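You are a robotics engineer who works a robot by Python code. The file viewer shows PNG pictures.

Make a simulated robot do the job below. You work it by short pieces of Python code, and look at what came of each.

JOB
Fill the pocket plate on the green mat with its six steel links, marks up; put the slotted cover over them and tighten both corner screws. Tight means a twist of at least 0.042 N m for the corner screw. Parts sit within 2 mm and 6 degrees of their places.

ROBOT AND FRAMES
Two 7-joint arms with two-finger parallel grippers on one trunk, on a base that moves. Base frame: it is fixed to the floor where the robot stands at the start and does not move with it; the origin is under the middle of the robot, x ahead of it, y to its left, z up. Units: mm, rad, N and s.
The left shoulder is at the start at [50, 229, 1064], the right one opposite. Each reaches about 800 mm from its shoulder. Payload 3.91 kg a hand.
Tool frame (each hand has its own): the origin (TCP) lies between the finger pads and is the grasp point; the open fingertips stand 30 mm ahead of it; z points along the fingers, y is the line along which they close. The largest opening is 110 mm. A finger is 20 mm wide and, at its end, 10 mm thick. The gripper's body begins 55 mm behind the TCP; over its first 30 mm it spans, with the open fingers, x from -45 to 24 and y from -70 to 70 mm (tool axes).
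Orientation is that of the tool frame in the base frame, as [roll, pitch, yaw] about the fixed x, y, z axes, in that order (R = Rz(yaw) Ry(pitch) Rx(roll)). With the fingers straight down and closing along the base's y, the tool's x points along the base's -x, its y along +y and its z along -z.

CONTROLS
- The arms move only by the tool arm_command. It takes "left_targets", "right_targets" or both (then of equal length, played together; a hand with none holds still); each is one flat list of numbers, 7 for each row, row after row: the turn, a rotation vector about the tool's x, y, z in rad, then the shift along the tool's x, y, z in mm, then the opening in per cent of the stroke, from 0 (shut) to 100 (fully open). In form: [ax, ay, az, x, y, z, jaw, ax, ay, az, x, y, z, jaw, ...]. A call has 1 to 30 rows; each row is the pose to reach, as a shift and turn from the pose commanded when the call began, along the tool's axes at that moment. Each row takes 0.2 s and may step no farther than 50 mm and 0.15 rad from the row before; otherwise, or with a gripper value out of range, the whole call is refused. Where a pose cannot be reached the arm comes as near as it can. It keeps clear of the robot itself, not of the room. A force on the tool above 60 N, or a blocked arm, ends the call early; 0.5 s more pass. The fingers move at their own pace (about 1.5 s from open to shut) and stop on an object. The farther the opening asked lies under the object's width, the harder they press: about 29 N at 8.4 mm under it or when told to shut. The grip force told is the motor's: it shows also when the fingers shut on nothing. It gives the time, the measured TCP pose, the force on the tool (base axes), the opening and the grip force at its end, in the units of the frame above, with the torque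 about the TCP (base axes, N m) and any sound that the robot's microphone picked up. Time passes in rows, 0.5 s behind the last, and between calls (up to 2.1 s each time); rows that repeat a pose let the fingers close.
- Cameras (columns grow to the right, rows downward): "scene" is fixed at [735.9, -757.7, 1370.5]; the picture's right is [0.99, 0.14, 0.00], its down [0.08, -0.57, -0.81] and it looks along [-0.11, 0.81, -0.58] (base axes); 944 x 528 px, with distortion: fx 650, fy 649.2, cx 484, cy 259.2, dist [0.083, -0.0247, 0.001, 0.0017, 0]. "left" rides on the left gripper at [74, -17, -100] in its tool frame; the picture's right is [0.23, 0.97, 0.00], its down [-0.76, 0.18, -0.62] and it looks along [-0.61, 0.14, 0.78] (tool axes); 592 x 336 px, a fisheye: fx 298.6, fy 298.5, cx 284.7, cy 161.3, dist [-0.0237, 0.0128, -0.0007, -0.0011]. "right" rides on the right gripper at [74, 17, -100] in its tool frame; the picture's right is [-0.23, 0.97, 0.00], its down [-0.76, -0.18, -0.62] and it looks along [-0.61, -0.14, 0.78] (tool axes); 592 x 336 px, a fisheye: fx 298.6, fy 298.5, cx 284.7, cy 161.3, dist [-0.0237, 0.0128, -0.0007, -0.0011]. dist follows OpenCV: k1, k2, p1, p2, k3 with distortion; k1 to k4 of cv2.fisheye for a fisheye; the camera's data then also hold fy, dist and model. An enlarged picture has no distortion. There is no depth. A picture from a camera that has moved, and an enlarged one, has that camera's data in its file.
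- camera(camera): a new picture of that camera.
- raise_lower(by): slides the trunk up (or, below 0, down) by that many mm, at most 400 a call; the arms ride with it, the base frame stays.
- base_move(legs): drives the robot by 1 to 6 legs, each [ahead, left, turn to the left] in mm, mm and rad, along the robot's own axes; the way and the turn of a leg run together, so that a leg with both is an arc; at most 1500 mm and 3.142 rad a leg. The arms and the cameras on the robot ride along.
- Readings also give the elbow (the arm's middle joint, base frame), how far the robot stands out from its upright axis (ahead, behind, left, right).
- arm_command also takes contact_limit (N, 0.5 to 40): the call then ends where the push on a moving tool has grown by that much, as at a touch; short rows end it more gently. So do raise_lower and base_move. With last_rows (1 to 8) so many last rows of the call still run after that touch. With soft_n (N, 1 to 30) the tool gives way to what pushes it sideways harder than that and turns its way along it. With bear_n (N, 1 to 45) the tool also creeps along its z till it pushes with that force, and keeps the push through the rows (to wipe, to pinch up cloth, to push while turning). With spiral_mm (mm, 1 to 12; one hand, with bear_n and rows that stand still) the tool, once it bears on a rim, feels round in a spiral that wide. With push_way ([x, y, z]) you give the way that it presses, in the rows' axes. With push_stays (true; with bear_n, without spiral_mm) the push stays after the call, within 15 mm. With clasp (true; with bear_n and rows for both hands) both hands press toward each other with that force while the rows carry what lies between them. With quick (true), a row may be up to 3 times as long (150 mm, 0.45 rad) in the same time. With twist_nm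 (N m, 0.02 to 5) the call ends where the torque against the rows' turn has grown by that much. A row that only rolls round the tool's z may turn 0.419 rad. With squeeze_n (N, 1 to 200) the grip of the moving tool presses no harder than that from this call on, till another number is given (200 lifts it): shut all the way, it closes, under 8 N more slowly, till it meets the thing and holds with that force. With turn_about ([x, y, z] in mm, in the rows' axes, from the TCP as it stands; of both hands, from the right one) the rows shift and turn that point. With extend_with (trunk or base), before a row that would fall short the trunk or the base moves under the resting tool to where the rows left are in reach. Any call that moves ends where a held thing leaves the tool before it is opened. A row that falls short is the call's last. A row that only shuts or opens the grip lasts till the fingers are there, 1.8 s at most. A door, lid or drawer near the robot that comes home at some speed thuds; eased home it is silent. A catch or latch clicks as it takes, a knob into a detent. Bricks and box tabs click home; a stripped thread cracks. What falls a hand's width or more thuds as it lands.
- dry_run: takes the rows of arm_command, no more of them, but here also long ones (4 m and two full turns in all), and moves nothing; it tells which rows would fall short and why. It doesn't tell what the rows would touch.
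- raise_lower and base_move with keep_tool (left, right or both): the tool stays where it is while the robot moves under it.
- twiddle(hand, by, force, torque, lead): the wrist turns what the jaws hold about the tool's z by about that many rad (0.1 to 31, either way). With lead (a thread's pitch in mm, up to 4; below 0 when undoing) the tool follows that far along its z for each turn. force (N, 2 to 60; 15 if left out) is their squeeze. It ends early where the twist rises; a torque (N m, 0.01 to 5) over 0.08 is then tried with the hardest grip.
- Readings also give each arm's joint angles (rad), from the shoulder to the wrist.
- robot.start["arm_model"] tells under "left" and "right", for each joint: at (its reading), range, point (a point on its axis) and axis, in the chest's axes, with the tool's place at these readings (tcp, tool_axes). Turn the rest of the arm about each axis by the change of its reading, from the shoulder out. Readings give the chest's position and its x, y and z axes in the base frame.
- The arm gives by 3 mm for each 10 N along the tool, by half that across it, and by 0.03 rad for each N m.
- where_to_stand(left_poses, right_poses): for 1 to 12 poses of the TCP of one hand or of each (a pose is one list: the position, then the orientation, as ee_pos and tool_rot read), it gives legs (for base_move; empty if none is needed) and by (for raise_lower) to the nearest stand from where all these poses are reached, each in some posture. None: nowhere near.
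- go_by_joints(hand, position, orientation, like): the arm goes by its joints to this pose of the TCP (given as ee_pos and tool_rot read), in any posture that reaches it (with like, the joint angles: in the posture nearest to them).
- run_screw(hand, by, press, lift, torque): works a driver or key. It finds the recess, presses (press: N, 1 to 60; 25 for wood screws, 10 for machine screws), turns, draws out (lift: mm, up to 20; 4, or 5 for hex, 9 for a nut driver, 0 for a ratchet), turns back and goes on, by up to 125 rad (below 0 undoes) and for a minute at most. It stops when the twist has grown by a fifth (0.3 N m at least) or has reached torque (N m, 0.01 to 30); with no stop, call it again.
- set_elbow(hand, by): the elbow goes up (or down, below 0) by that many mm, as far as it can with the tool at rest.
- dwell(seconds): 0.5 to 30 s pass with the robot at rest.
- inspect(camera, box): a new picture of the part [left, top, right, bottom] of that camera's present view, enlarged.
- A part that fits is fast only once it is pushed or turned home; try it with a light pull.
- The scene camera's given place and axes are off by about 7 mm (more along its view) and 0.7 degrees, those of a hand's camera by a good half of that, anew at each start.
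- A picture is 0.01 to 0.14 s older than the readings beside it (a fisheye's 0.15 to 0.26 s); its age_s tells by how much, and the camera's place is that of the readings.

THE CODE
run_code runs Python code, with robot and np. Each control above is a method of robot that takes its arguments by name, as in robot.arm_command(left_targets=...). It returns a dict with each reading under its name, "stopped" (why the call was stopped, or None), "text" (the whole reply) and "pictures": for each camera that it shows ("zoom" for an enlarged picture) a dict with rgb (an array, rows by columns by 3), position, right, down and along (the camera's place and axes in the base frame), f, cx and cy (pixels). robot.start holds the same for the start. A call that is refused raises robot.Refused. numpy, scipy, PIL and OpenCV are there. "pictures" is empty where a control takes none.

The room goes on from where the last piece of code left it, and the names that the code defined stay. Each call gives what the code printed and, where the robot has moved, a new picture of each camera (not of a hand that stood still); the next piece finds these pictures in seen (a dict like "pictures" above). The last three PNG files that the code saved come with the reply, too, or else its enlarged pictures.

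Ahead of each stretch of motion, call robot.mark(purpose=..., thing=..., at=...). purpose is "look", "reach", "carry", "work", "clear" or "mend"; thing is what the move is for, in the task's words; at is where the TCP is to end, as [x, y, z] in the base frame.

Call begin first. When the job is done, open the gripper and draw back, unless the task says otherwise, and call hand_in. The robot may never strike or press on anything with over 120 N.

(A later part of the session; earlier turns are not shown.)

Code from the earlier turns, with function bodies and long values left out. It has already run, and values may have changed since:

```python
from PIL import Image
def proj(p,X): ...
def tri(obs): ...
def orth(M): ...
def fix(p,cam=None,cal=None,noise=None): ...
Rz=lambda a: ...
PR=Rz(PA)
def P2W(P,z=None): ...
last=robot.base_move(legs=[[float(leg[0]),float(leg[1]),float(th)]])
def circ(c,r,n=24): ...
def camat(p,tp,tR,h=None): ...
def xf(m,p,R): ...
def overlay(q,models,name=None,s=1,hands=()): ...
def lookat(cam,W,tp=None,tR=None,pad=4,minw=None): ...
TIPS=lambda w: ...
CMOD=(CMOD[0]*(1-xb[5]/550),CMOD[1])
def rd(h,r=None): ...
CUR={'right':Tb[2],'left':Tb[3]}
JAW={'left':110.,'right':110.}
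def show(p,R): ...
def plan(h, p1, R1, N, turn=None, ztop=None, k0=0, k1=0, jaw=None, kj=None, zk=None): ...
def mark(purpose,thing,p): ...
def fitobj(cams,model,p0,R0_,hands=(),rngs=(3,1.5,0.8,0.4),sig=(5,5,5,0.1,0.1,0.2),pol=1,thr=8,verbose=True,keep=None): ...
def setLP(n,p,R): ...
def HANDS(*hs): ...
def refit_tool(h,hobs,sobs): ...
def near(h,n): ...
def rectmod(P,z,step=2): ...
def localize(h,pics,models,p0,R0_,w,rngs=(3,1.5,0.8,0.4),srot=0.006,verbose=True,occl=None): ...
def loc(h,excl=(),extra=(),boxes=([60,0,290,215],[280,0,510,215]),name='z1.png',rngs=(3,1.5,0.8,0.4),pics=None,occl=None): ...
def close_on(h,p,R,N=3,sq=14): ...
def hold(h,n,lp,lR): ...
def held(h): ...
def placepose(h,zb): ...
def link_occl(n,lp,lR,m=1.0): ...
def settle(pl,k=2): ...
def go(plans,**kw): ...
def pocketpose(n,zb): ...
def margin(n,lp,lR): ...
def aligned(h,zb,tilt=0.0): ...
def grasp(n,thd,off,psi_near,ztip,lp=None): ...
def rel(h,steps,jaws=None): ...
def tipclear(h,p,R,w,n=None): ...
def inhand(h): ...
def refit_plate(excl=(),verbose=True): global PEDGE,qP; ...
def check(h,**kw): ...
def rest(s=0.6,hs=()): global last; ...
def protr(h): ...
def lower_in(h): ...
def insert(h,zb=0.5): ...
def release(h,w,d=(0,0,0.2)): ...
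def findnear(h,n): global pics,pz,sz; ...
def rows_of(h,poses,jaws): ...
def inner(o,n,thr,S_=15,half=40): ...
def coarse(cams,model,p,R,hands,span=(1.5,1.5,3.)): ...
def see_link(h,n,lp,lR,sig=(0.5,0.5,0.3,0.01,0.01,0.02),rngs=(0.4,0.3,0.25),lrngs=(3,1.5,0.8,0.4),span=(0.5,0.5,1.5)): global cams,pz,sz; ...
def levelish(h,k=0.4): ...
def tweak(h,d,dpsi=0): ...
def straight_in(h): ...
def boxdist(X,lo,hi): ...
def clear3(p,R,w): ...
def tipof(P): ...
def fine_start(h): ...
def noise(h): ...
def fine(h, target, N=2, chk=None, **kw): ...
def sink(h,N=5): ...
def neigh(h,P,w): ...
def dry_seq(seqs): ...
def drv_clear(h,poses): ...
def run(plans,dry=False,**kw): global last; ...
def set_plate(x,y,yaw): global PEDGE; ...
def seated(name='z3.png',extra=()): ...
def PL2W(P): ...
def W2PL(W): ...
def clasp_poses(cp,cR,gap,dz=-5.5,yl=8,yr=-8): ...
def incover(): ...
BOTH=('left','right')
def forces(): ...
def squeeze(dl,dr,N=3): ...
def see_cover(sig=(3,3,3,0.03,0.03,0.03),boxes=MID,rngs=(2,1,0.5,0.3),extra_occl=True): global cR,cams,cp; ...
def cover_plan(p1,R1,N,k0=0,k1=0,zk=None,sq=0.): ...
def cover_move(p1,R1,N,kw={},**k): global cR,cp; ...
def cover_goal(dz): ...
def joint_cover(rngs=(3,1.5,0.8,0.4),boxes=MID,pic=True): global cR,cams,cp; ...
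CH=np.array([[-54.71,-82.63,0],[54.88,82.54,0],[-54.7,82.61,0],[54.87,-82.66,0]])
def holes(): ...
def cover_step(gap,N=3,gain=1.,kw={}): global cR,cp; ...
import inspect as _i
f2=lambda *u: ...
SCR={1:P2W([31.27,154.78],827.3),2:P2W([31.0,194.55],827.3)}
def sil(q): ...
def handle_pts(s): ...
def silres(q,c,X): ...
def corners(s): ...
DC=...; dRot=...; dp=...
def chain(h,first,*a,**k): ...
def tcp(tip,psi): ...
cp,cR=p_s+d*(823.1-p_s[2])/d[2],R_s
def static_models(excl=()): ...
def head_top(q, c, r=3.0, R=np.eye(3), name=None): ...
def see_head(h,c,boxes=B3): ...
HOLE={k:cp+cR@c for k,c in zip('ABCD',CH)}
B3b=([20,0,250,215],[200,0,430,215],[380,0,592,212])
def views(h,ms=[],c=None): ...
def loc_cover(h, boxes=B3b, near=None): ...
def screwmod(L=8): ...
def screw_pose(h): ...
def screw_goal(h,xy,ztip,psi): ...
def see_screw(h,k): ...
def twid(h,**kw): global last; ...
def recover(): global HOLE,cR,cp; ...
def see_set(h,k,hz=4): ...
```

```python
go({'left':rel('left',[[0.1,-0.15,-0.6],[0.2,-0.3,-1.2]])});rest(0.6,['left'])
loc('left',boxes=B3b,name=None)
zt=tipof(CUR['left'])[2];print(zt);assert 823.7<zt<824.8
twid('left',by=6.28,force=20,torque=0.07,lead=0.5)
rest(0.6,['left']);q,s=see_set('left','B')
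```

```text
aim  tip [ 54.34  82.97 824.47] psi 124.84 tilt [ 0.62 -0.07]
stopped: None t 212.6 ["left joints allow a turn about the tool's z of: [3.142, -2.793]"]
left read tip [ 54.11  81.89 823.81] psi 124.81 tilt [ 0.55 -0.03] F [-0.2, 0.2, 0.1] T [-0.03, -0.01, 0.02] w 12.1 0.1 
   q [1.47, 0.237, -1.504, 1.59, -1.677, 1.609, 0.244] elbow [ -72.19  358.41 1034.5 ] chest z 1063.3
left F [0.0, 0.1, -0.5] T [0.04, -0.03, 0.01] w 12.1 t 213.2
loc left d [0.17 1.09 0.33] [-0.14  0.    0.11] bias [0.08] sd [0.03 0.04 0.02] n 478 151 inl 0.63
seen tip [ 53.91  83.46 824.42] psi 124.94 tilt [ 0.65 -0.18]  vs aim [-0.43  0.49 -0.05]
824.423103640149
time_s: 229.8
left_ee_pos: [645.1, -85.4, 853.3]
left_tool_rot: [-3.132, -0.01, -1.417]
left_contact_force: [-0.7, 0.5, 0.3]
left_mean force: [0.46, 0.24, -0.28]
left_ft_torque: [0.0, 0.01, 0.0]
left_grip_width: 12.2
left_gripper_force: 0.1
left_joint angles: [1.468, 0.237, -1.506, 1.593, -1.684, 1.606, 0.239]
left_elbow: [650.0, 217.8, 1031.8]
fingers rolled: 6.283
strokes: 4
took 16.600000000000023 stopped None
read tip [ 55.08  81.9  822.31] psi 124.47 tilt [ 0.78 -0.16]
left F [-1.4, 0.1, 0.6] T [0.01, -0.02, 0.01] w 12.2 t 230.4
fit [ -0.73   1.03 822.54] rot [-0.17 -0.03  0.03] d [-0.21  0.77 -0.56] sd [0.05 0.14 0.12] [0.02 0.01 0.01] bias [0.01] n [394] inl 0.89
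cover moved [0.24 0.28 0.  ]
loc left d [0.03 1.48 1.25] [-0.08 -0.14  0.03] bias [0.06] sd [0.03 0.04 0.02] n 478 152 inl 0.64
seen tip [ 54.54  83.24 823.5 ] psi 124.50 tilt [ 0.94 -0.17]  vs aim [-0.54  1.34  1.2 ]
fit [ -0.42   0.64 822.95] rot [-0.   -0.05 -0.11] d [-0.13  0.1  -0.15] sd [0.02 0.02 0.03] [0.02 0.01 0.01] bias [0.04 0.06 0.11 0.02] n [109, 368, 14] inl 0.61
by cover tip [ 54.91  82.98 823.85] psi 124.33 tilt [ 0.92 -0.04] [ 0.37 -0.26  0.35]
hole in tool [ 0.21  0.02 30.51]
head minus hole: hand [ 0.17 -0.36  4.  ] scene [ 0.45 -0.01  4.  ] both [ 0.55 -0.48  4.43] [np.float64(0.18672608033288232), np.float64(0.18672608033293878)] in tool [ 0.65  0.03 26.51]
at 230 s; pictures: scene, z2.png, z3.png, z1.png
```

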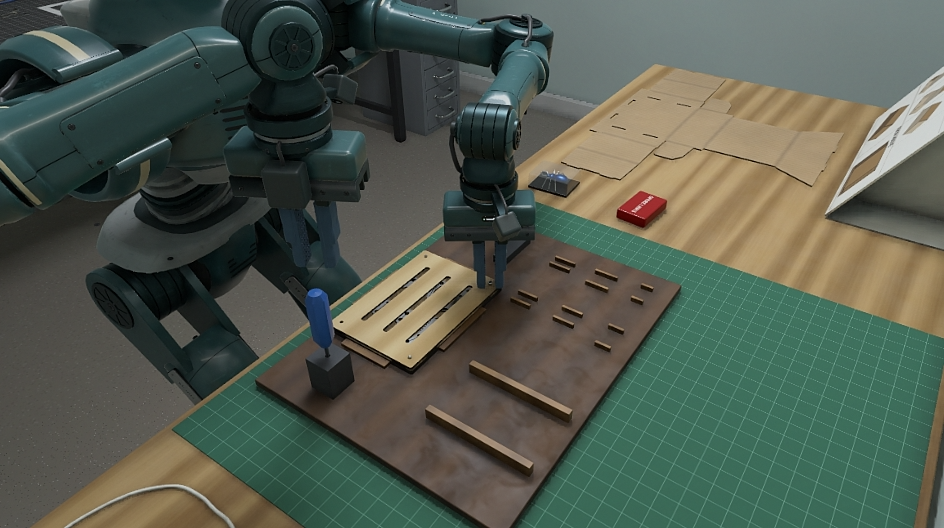

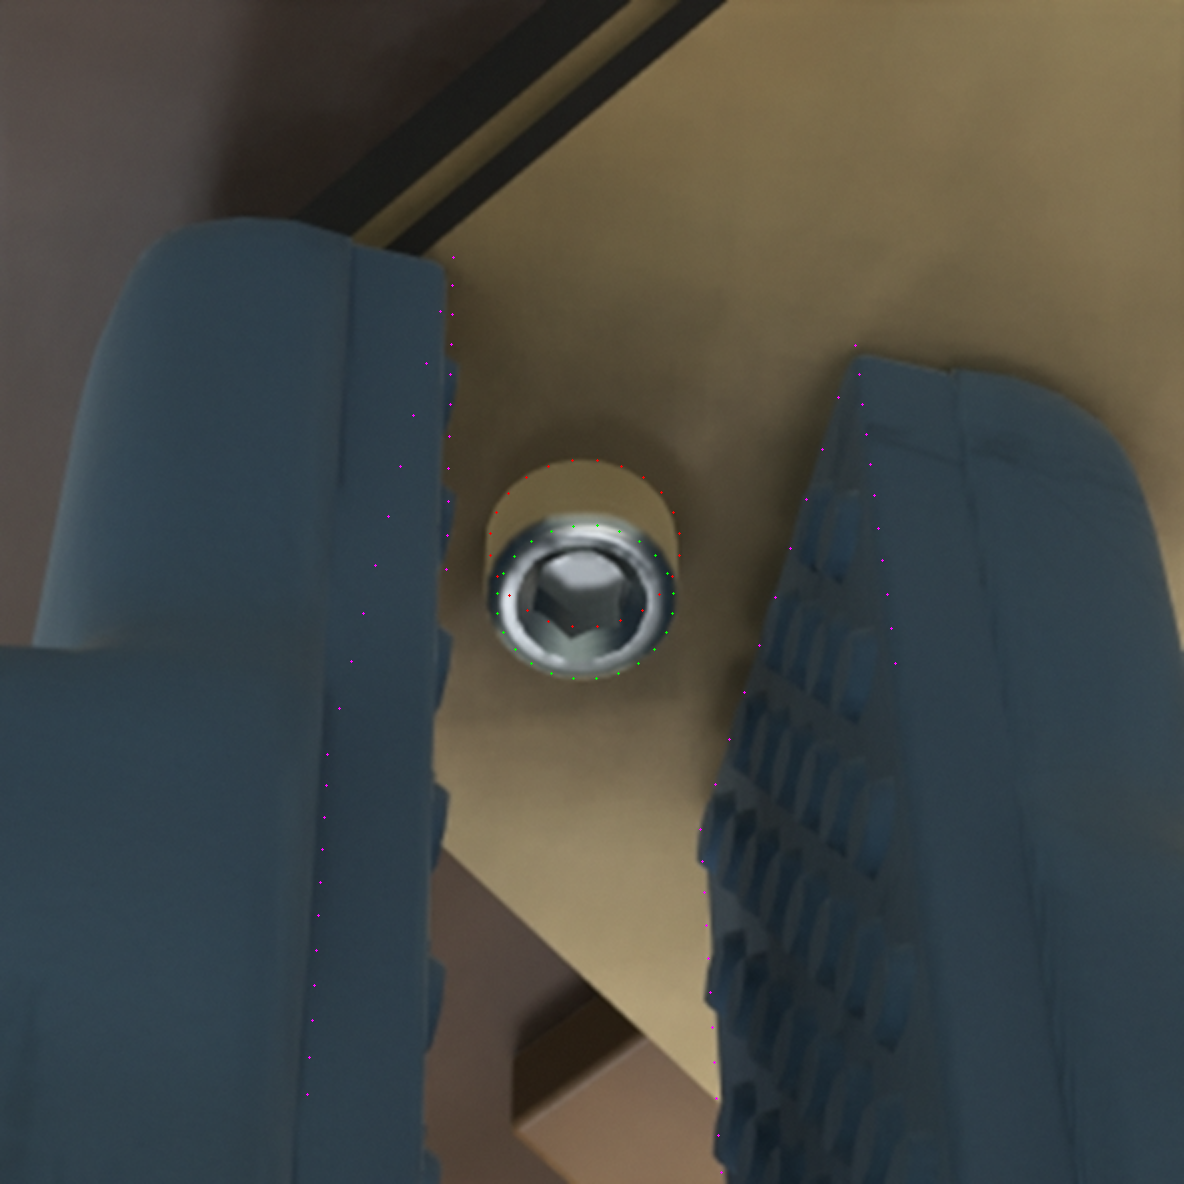

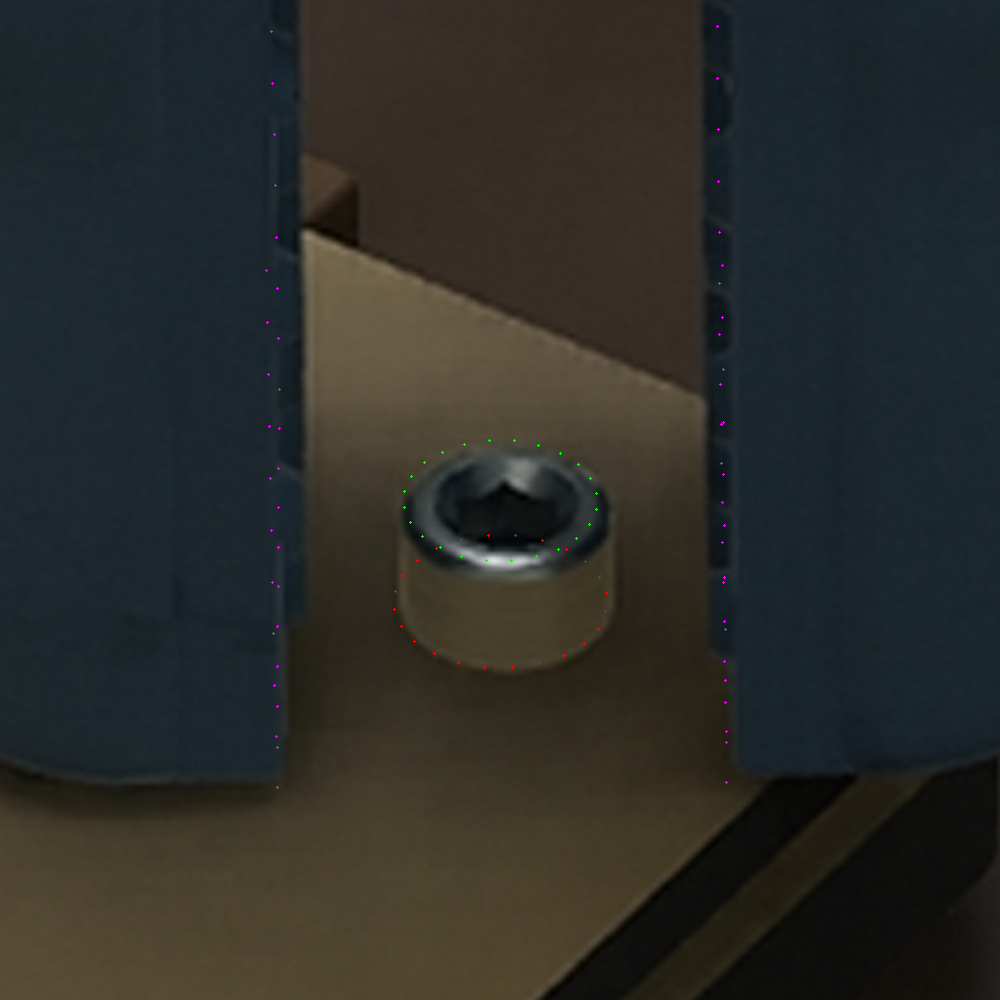

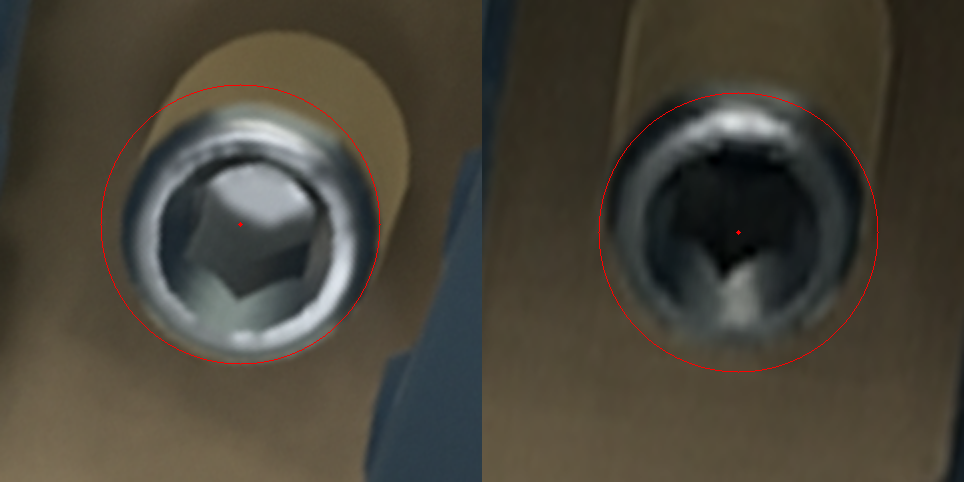

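```python
g=tcp(np.r_[(HOLE['B']+PR@[0.15,0,0])[:2],824.35],124.3)
go({'left':plan('left',*g,2)});rest(0.6,['left'])
loc('left',boxes=B3b,name=None)
zt=tipof(CUR['left'])[2];print(zt,(HOLE['B']-CUR['left'][0])@CUR['left'][1]);assert 823.7<zt<824.8
twid('left',by=3.14,force=20,torque=0.07,lead=0.3)
rest(0.6,['left']);q,s=see_set('left','B')
```

```text
aim  tip [ 54.99  82.92 824.35] psi 124.30 tilt [-0. -0.]
stopped: None t 231.1 ["left joints allow a turn about the tool's z of: [3.142, -2.793]"]
left read tip [ 54.29  81.74 823.4 ] psi 124.53 tilt [ 0.14 -0.04] F [0.2, 0.3, 0.2] T [0.01, 0.0, -0.03] w 12.2 0.0 
   q [1.468, 0.234, -1.503, 1.58, -1.672, 1.614, 0.232] elbow [ -70.14  354.62 1033.8 ] chest z 1063.3
left F [0.3, -0.7, -0.6] T [0.0, 0.0, -0.01] w 12.2 t 231.7
loc left d [0.38 1.3  0.65] [-0.12 -0.14  0.09] bias [0.09] sd [0.03 0.04 0.02] n 482 153 inl 0.63
seen tip [ 54.53  83.6  824.53] psi 124.50 tilt [ 0.25 -0.07]  vs aim [-0.46  0.68  0.18]
824.5251621674821 [ 0.73  0.13 31.35]
time_s: 245.3
left_ee_pos: [645.2, -83.4, 855.5]
left_tool_rot: [3.141, -0.005, 2.773]
left_contact_force: [0.1, 0.0, 0.3]
left_mean force: [0.17, 0.06, -0.13]
left_ft_torque: [0.01, 0.02, -0.02]
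left_grip_width: 11.3
left_gripper_force: 0.1
left_joint angles: [1.506, 0.234, -1.546, 1.578, -1.63, 1.581, -1.862]
left_elbow: [647.6, 218.6, 1042.1]
fingers rolled: 3.142
strokes: 4
took 13.600000000000023 stopped None
read tip [ 53.74  83.84 824.51] psi 4.54 tilt [-0.29  0.01]
left F [0.6, -0.1, 0.7] T [-0.01, 0.01, -0.04] w 11.3 t 245.9
fit [ -0.71   1.2  822.61] rot [ 0.04 -0.04  0.02] d [-0.42  0.66 -0.49] sd [0.05 0.15 0.13] [0.02 0.01 0.01] bias [0.01] n [384] inl 0.85
cover moved [-0.03  0.23  0.  ]
loc left d [ 0.37 -0.41  0.4 ] [-0.03  0.07 -0.04] bias [0.01] sd [0.01 0.02 0.01] n 336 337 inl 0.91
seen tip [ 54.22  83.59 824.9 ] psi 4.50 tilt [-0.34 -0.05]  vs aim [ 0.48 -0.24  0.4 ]
fit [ -0.27   0.82 823.15] rot [ 0.05  0.13 -0.07] d [0.04 0.05 0.05] sd [0.01 0.02 0.03] [0.02 0.04 0.01] bias [ 0.02  0.04 -0.02  0.06] n [147, 55, 121, 13] inl 0.90
by cover tip [ 54.2   83.52 825.15] psi 4.48 tilt [-0.17  0.04] [-0.02 -0.07  0.25]
hole in tool [-0.29 -0.24 31.86]
head minus hole: hand [0.   0.11 4.  ] scene [0.28 2.97 4.  ] both [0.5  0.94 4.63] [np.float64(1.142784887557898), np.float64(1.142784887558216)] in tool [-0.29 -0.13 27.86]
at 246 s; pictures: scene, left, z2.png, z3.png, z1.png
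```

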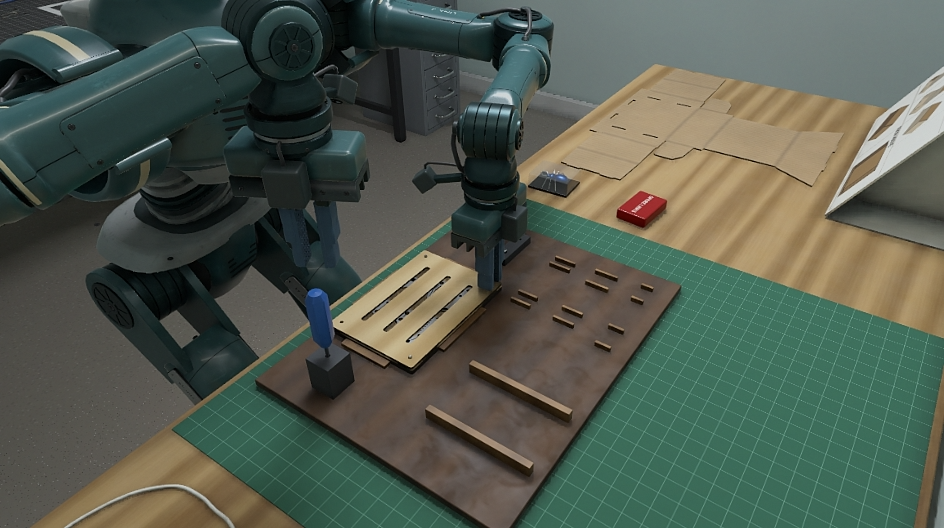

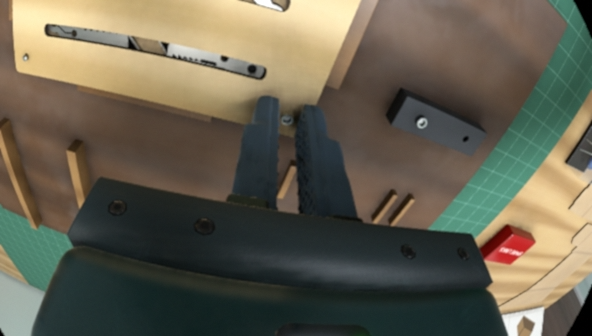

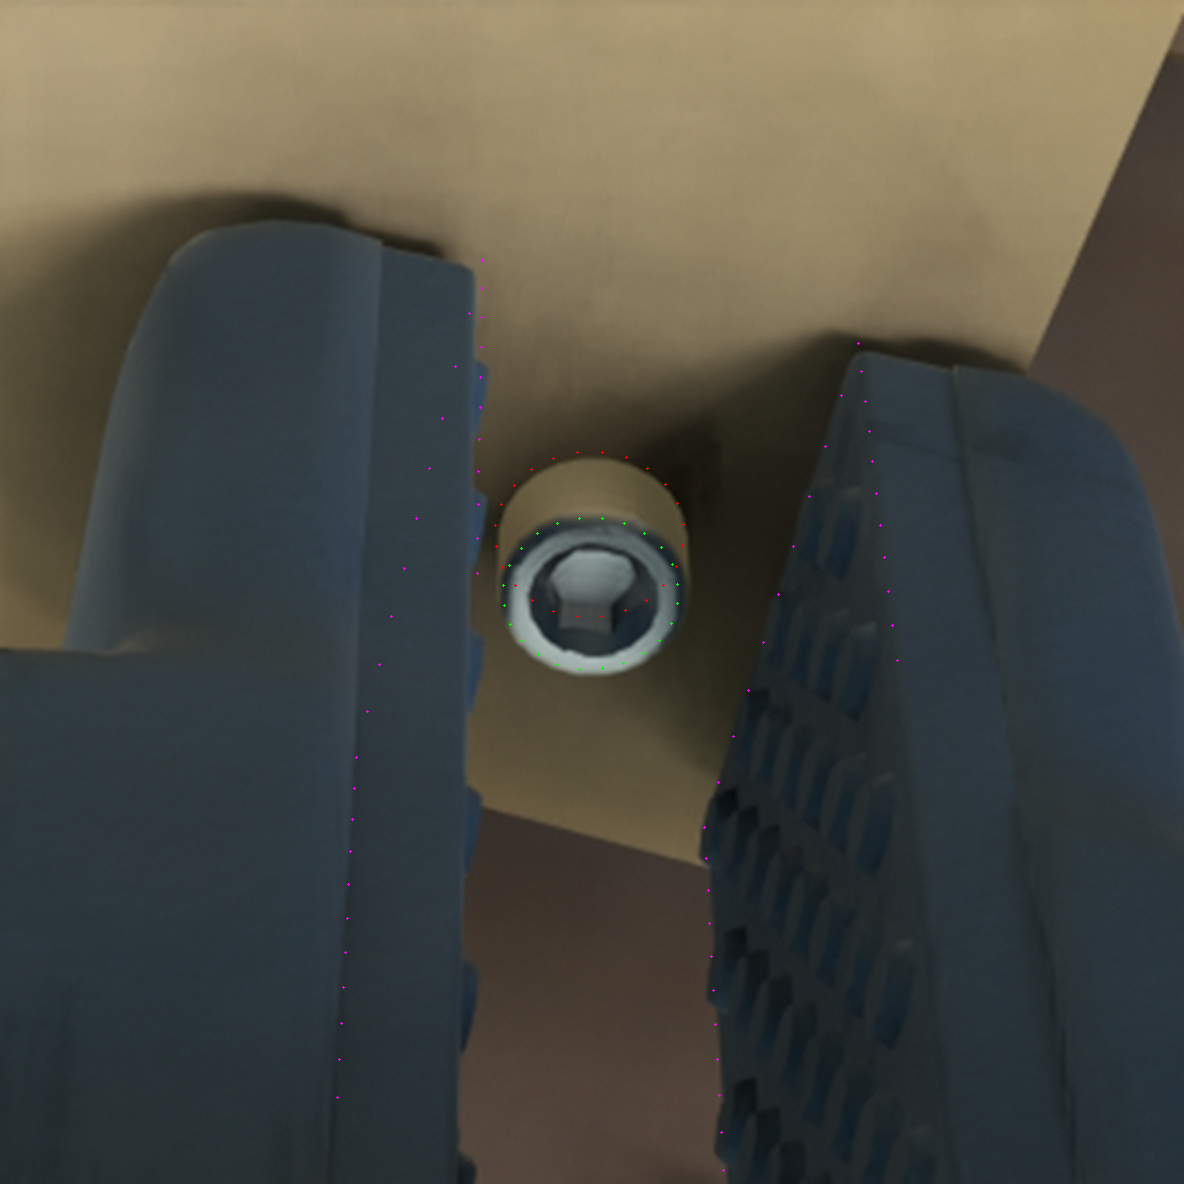

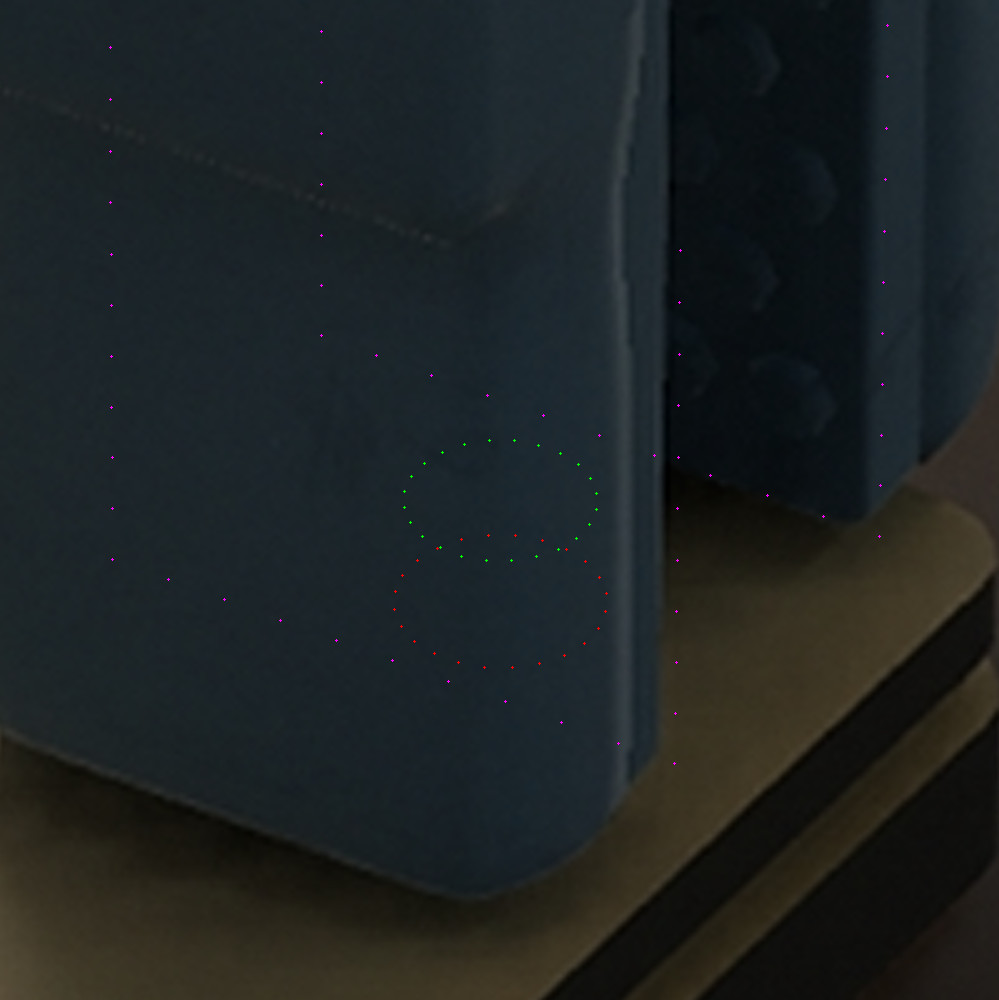

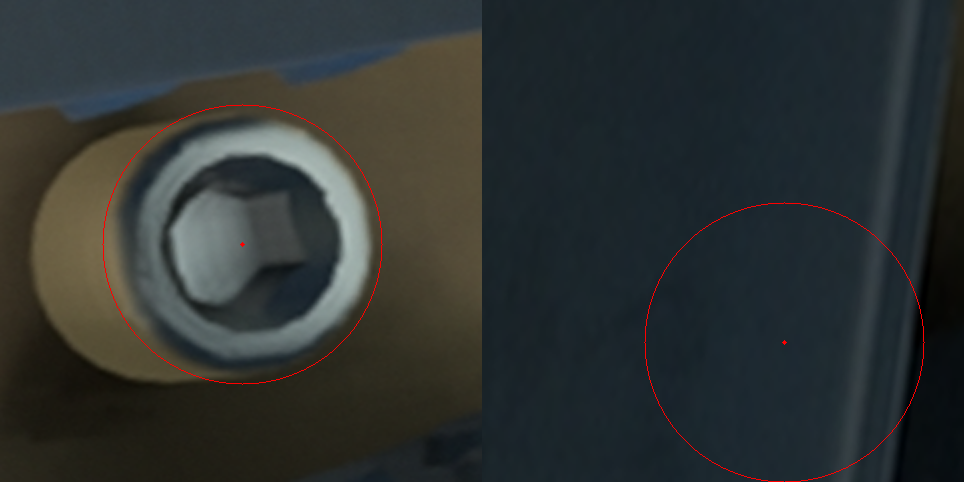

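```python
print(last['text']);print(last.keys())
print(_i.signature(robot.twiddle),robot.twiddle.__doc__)
```

```text
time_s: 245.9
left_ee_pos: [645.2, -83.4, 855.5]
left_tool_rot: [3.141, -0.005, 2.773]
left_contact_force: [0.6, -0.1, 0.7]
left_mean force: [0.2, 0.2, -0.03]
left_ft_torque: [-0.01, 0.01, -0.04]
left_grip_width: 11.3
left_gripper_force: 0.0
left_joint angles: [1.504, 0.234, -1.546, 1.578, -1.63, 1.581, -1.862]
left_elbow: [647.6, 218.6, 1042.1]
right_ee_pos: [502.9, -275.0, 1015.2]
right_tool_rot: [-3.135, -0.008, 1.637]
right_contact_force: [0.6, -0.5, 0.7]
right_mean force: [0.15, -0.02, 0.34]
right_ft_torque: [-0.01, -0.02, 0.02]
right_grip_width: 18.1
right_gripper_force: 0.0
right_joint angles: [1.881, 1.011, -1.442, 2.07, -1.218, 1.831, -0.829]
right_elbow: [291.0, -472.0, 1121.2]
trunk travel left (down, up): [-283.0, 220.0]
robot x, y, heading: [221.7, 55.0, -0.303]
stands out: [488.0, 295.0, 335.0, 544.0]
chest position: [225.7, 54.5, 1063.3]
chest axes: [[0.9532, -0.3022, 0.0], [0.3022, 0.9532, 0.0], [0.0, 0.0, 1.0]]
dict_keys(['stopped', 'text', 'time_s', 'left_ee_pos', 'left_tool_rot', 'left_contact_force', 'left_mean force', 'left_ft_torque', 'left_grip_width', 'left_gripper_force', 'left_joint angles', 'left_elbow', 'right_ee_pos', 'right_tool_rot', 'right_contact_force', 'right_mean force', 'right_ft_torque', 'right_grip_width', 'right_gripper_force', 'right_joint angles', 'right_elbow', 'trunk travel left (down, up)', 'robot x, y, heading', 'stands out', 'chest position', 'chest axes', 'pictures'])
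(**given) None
at 246 s; pictures: none, as the robot has not moved
```

```python
def sock(h,k):
    q=camat(lookat(h,HOLE[k][None]+[0,0,4],*CUR[h],minw=[48,48]),*CUR[h]);head_top(q,HOLE[k]+[0,0,4]);return head_top.im
im0=sock('left','B')
def roll(h,angles,jaw=0):
    p,R=CUR[h];return [(p,R@Rz(a)) for a in angles],[jaw]*len(angles)
def twist(h,n=4):
    T=[last[h+'_ft_torque'][2]];F=[last[h+'_contact_force']]
    for i in range(n): rest(0.5);T.append(last[h+'_ft_torque'][2]);F.append(last[h+'_mean force'])
    print('Tz',T,'mean %.3f'%np.mean(T),'F',np.mean(F,0),'grip',last[h+'_grip_width'],last[h+'_gripper_force']);return np.mean(T)
run({'left':rel('left',[[0.1,-0.1,-0.4],[0.25,-0.2,-0.8],[0.25,-0.2,-0.8],[0.25,-0.2,-0.8]],[11.3,0,0,0])},squeeze_n=22)
run({'left':roll('left',np.arange(1,15)*0.05)},twist_nm=0.075);print([l for l in last['text'].split('\n') if 'sound' in l or 'twist' in l or 'torque' in l])
twist('left')
```

```text
aim  tip [ 54.46  83.36 824.23] psi 4.49 tilt [-0.25 -0.  ]
stopped: None t 247.0 ["left joints allow a turn about the tool's z of: [1.047, -4.887]"]
left read tip [ 53.92  81.91 823.  ] psi 4.54 tilt [-0.23  0.02] F [0.9, -0.4, 0.7] T [0.02, 0.02, -0.01] w 5.5 27.7 
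   q [1.504, 0.234, -1.548, 1.58, -1.632, 1.58, -1.859] elbow [ -72.83  357.43 1042.1 ] chest z 1063.3
aim  tip [ 54.46  83.36 824.23] psi -35.62 tilt [-0.25 -0.  ]
stopped: stopped in row 12 (left hand): the torque grew by the amount asked; the commanded pose is now the measured one t 250.8 ["left joints allow a turn about the tool's z of: [0.524, -5.411]", 'stopped in row 12 (left hand): the torque grew by the amount asked; the commanded pose is now the measured one']
left read tip [ 54.15  81.72 823.31] psi -27.26 tilt [-0.55 -0.07] F [0.8, -0.2, -0.7] T [0.02, -0.01, -0.02] w 4.9 26.9 
   q [1.511, 0.232, -1.555, 1.576, -1.621, 1.576, -2.416] elbow [ -70.24  353.69 1045.3 ] chest z 1063.3
['left_ft_torque: [0.02, -0.01, -0.02]', 'right_ft_torque: [-0.03, 0.03, 0.0]', 'stopped in row 12 (left hand): the torque grew by the amount asked; the commanded pose is now the measured one']
Tz [-0.02, -0.02, 0.0, 0.0, 0.02] mean -0.004 F [ 0.28  0.05 -0.14] grip 4.9 26.5
at 253 s; pictures: scene, left, 647_zoom.png
```

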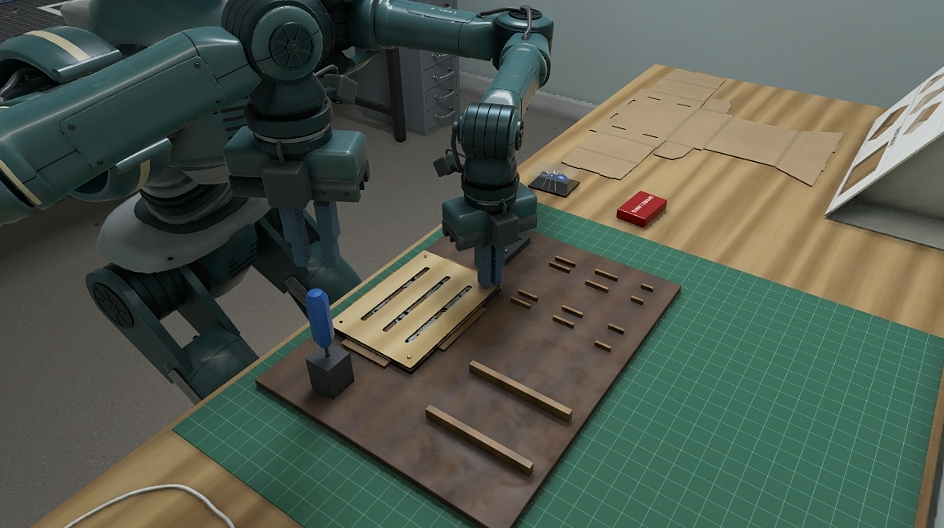

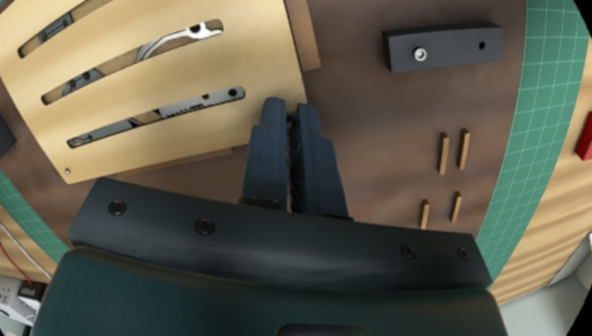

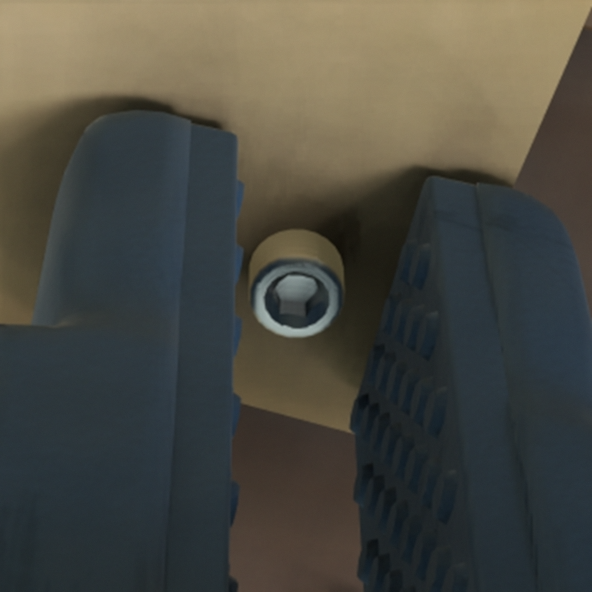

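```python
recover();loc('left',boxes=B3b,name=None)
im1=sock('left','B');br=lambda im:np.clip(255*(im/255.*1.6)**0.75,0,255).astype(np.uint8)
Image.fromarray(np.hstack([br(im0),br(im1)])).save('z1.png')
q=lookat('left',HOLE['B'][None]+[0,0,4],*CUR['left'],minw=[30,30]);Image.fromarray(br(q['rgb'])).save('z2.png')
```

```text
fit [ -1.29   0.72 822.48] rot [-0.18 -0.02  0.03] d [-0.97 -0.05 -0.62] sd [0.05 0.15 0.13] [0.02 0.01 0.01] bias [0.01] n [389] inl 0.88
cover moved [-0.48 -0.6   0.  ]
loc left d [0.5  1.25 1.26] [-0.   -0.06  0.05] bias [0.05] sd [0.01 0.02 0.01] n 339 413 inl 0.88
seen tip [ 54.1   83.12 824.57] psi -27.15 tilt [-0.46  0.02]  vs aim [-0.05  1.4   1.26]
at 253 s; pictures: z1.png, z2.png
```

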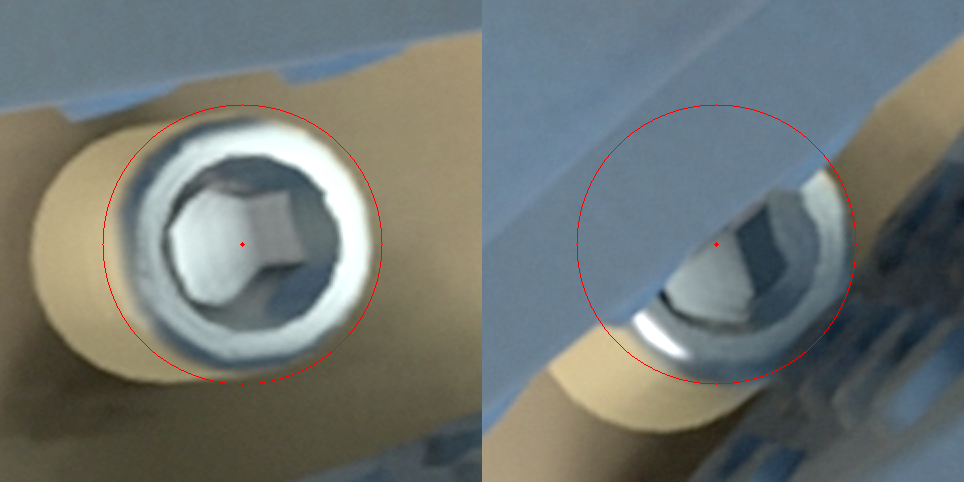

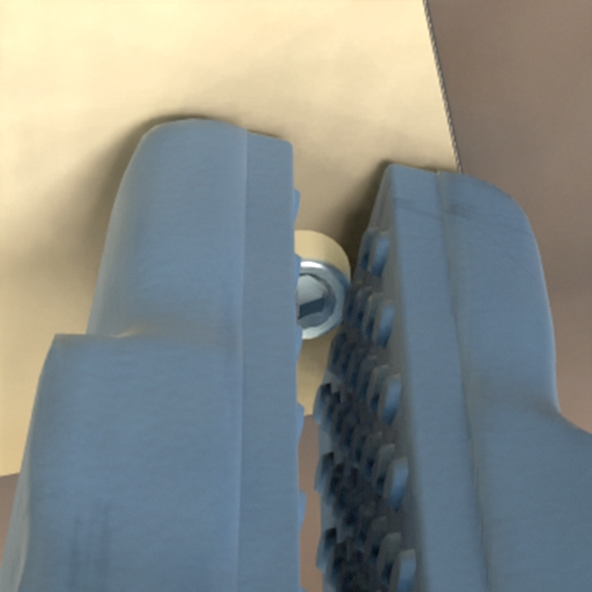

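```python
pics=loc('right',boxes=([150,0,370,215],[340,0,560,215]))
X=handle_pts([DC[0],7,7,DC[1],8,70])@dRot.T+dp
q=camat(lookat('right',X,*CUR['right'],pad=25),*CUR['right']);overlay(q,[(X,X),rectmod(np.array([[-15,-170.5],[18.4,-137.7]]),856)],'z2.png',2)
T=xf(TIPS(last['right_grip_width']+1.6),*CUR['right']);overlay(fix(lookat('scene',np.vstack([T[0],X]),pad=10)),[(X,X),T],'z3.png',1.5)
```

```text
loc right d [ 0.83  1.83 -0.78] [ 0.18  0.23 -0.1 ] bias [-0.08] sd [0.03 0.04 0.04] n 100 1273 inl 0.94
seen tip [   8.91 -148.3   983.93] psi -60.37 tilt [-0.56  0.17]  vs aim [-1.09  1.7  -1.07]
at 253 s; pictures: z1.png, z2.png, z3.png
```

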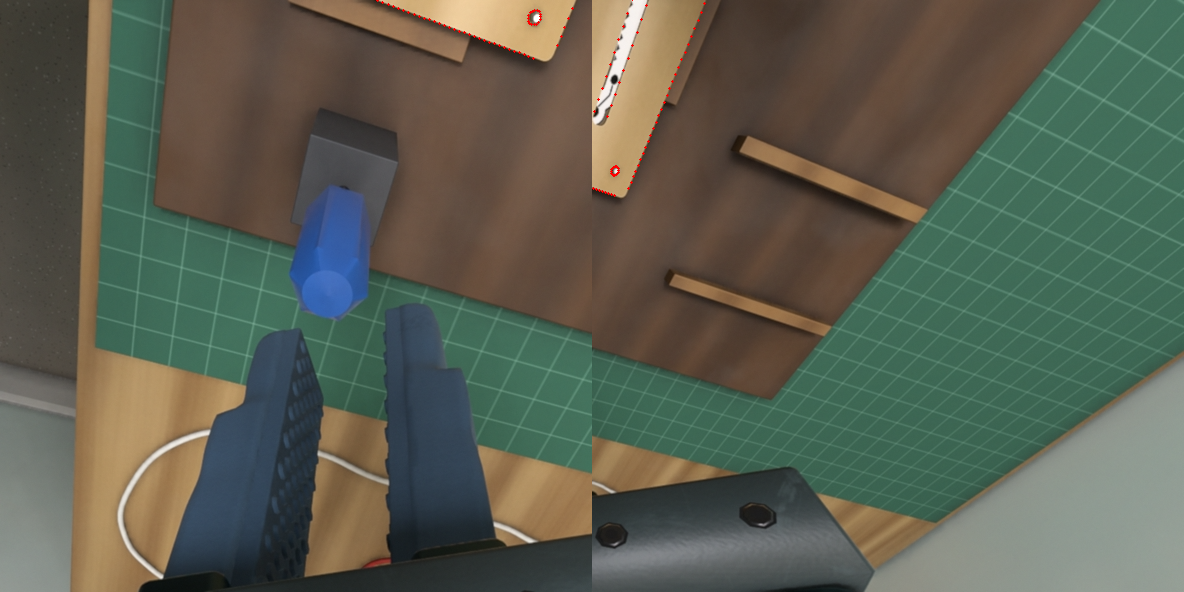

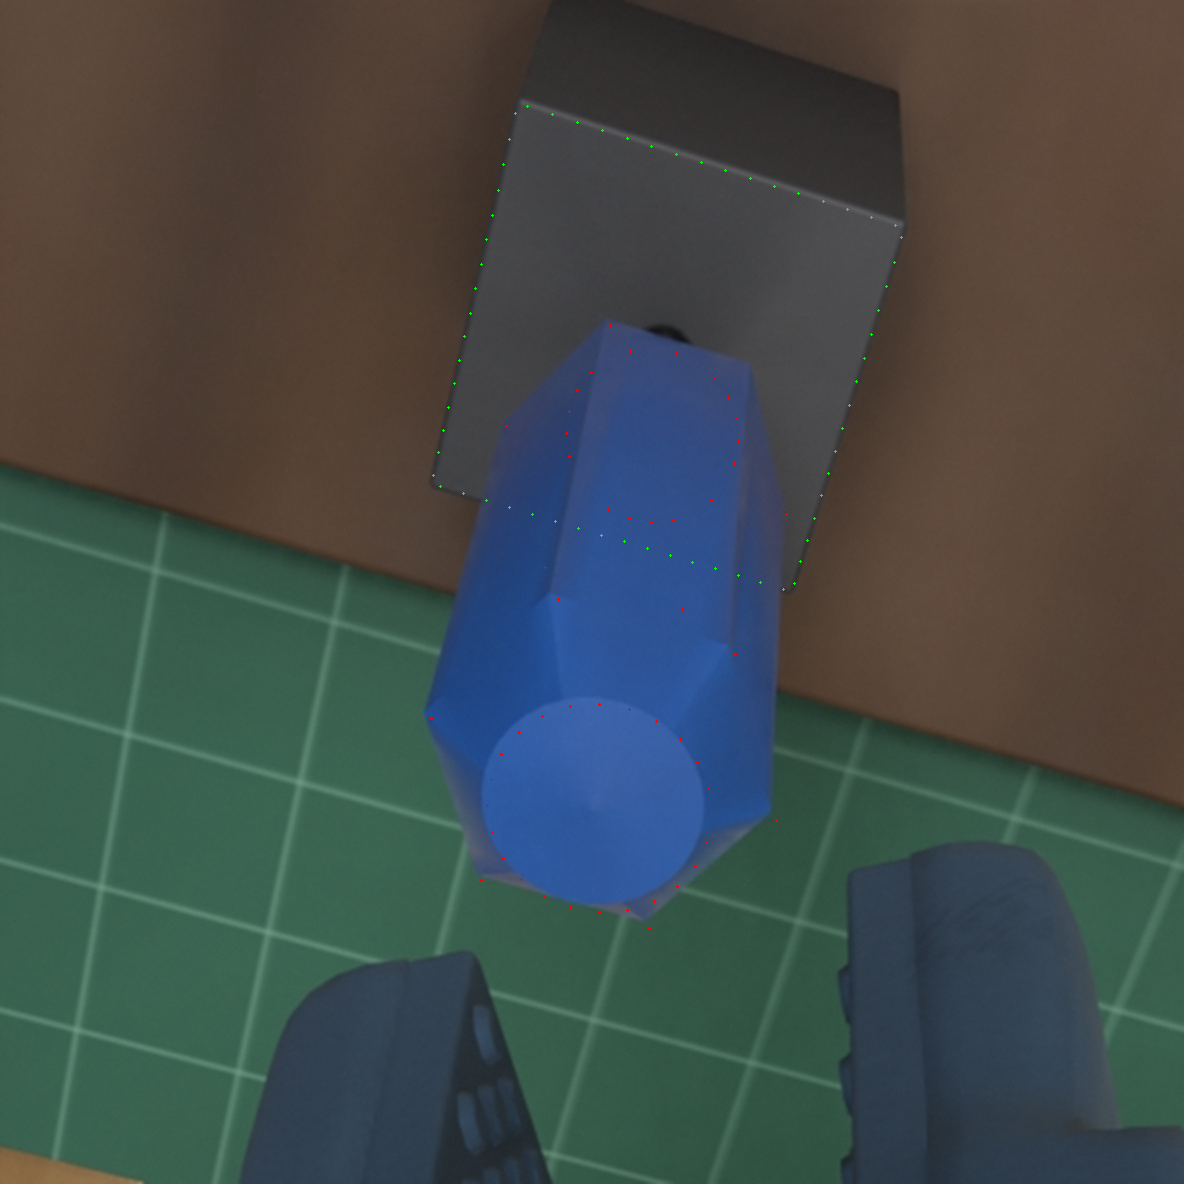

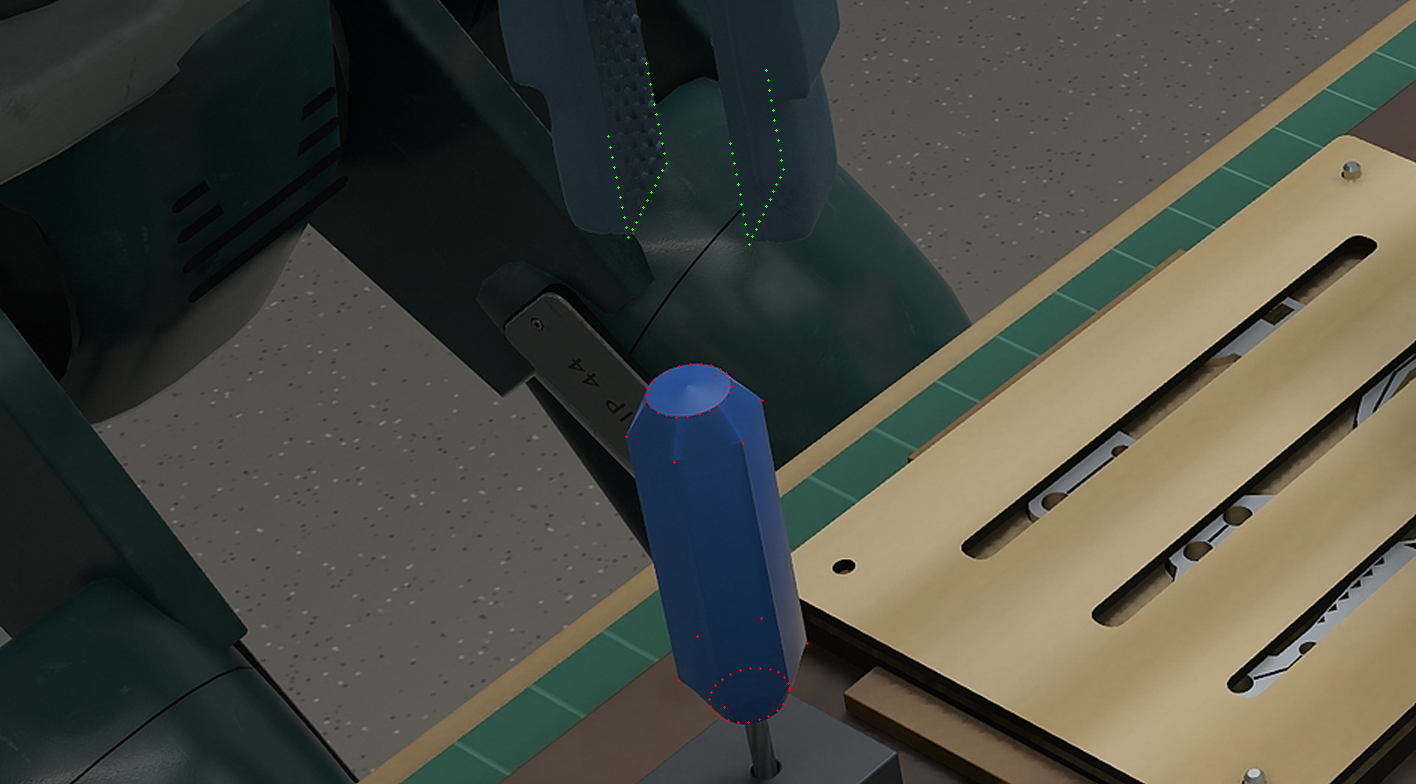

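```python
DG=tcp(P2W([1.7,-153.8],886),-60.6)
gl=tcp(SCR[1]+[0,0,5],40)
mark('clear','corner screw',CUR['left'][0]+[0,0,10])
run({'left':rel('left',[[0,0,0],[0,0,3],[0,0,10]],[18,18,18])},squeeze_n=16)
mark('reach','corner screw',gl[0])
pl_l=plan('left',*gl,12,turn=67,zk=[(3,843),(6,845),(9,840)])
pl_r=plan('right',*DG,12,jaw=38,kj=(0,5),k1=7,zk=[(4,964),(8,912)])
go({'left':pl_l,'right':pl_r});rest(0.8,BOTH)
sC=recover()
c=see_head('left',SCR[1],B3b)
pics=loc('right',boxes=([20,0,250,215],[180,0,400,215],[340,0,560,215]))
```

```text
aim  tip [ 54.1   83.12 834.57] psi -27.15 tilt [-0.46  0.02]
stopped: None t 254.0 ["left joints allow a turn about the tool's z of: [0.524, -5.411]"]
left read tip [ 52.34  82.97 834.22] psi -27.20 tilt [-0.37  0.03] F [-0.1, -0.8, 0.0] T [-0.04, 0.0, -0.03] w 18.3 0.1 
   q [1.527, 0.236, -1.543, 1.581, -1.607, 1.59, -2.412] elbow [ -71.14  353.25 1051.2 ] chest z 1063.3
aim  tip [ 31.1  154.75 832.3 ] psi 40.00 tilt [0. 0.]
aim  tip [   1.7 -153.8  886. ] psi -60.60 tilt [-0. -0.]
stopped: None t 256.8 ["left joints allow a turn about the tool's z of: [1.745, -4.189]", "right joints allow a turn about the tool's z of: [3.84, -2.094]"]
left read tip [ 29.56 154.54 830.91] psi 40.30 tilt [-0.02 -0.06] F [0.1, -1.0, -0.1] T [0.0, 0.0, 0.03] w 18.3 0.1 
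   q [1.504, 0.476, -1.527, 1.796, -1.623, 1.597, -1.264] elbow [-100.12  427.88 1046.4 ] chest z 1063.3
right read tip [   1.77 -155.66  886.59] psi -60.38 tilt [ 0.09 -0.08] F [0.5, -0.9, -0.3] T [-0.01, -0.02, 0.01] w 37.4 0.1 
   q [1.677, 1.093, -1.532, 2.213, -1.452, 1.649, -0.822] elbow [-103.41 -431.55 1081.4 ] chest z 1063.3
left F [0.2, -0.5, 0.5] T [0.02, 0.04, 0.01] w 18.3 t 257.6
right F [0.4, -0.3, -0.4] T [0.03, 0.0, 0.04] w 37.4 t 257.6
fit [ -1.2    0.66 822.57] rot [-0.18 -0.02  0.02] d [-0.41  0.48 -0.53] sd [0.05 0.15 0.14] [0.02 0.01 0.01] bias [0.01] n [371] inl 0.87
cover moved [0.02 0.02 0.  ]
loc left d [0.08 0.22 0.44] [-0.04  0.15  0.09] bias [0.01] sd [0.02 0.02 0.02] n 175 438 inl 0.91
seen tip [ 30.36 154.71 832.19] psi 40.18 tilt [-0.12 -0.13]  vs aim [-0.74 -0.04 -0.11]
head [ 31.48 154.66 827.3 ] in tool [-0.83 -0.77 34.89]
loc right d [1.03 0.7  0.49] [ 0.07 -0.06  0.14] bias [-0.06] sd [0.02 0.03 0.03] n 149 800 inl 0.93
seen tip [   2.47 -153.55  886.93] psi -60.35 tilt [0.09 0.06]  vs aim [0.77 0.25 0.93]
at 258 s; pictures: scene, right, left, z2.png, z3.png, z1.png
```

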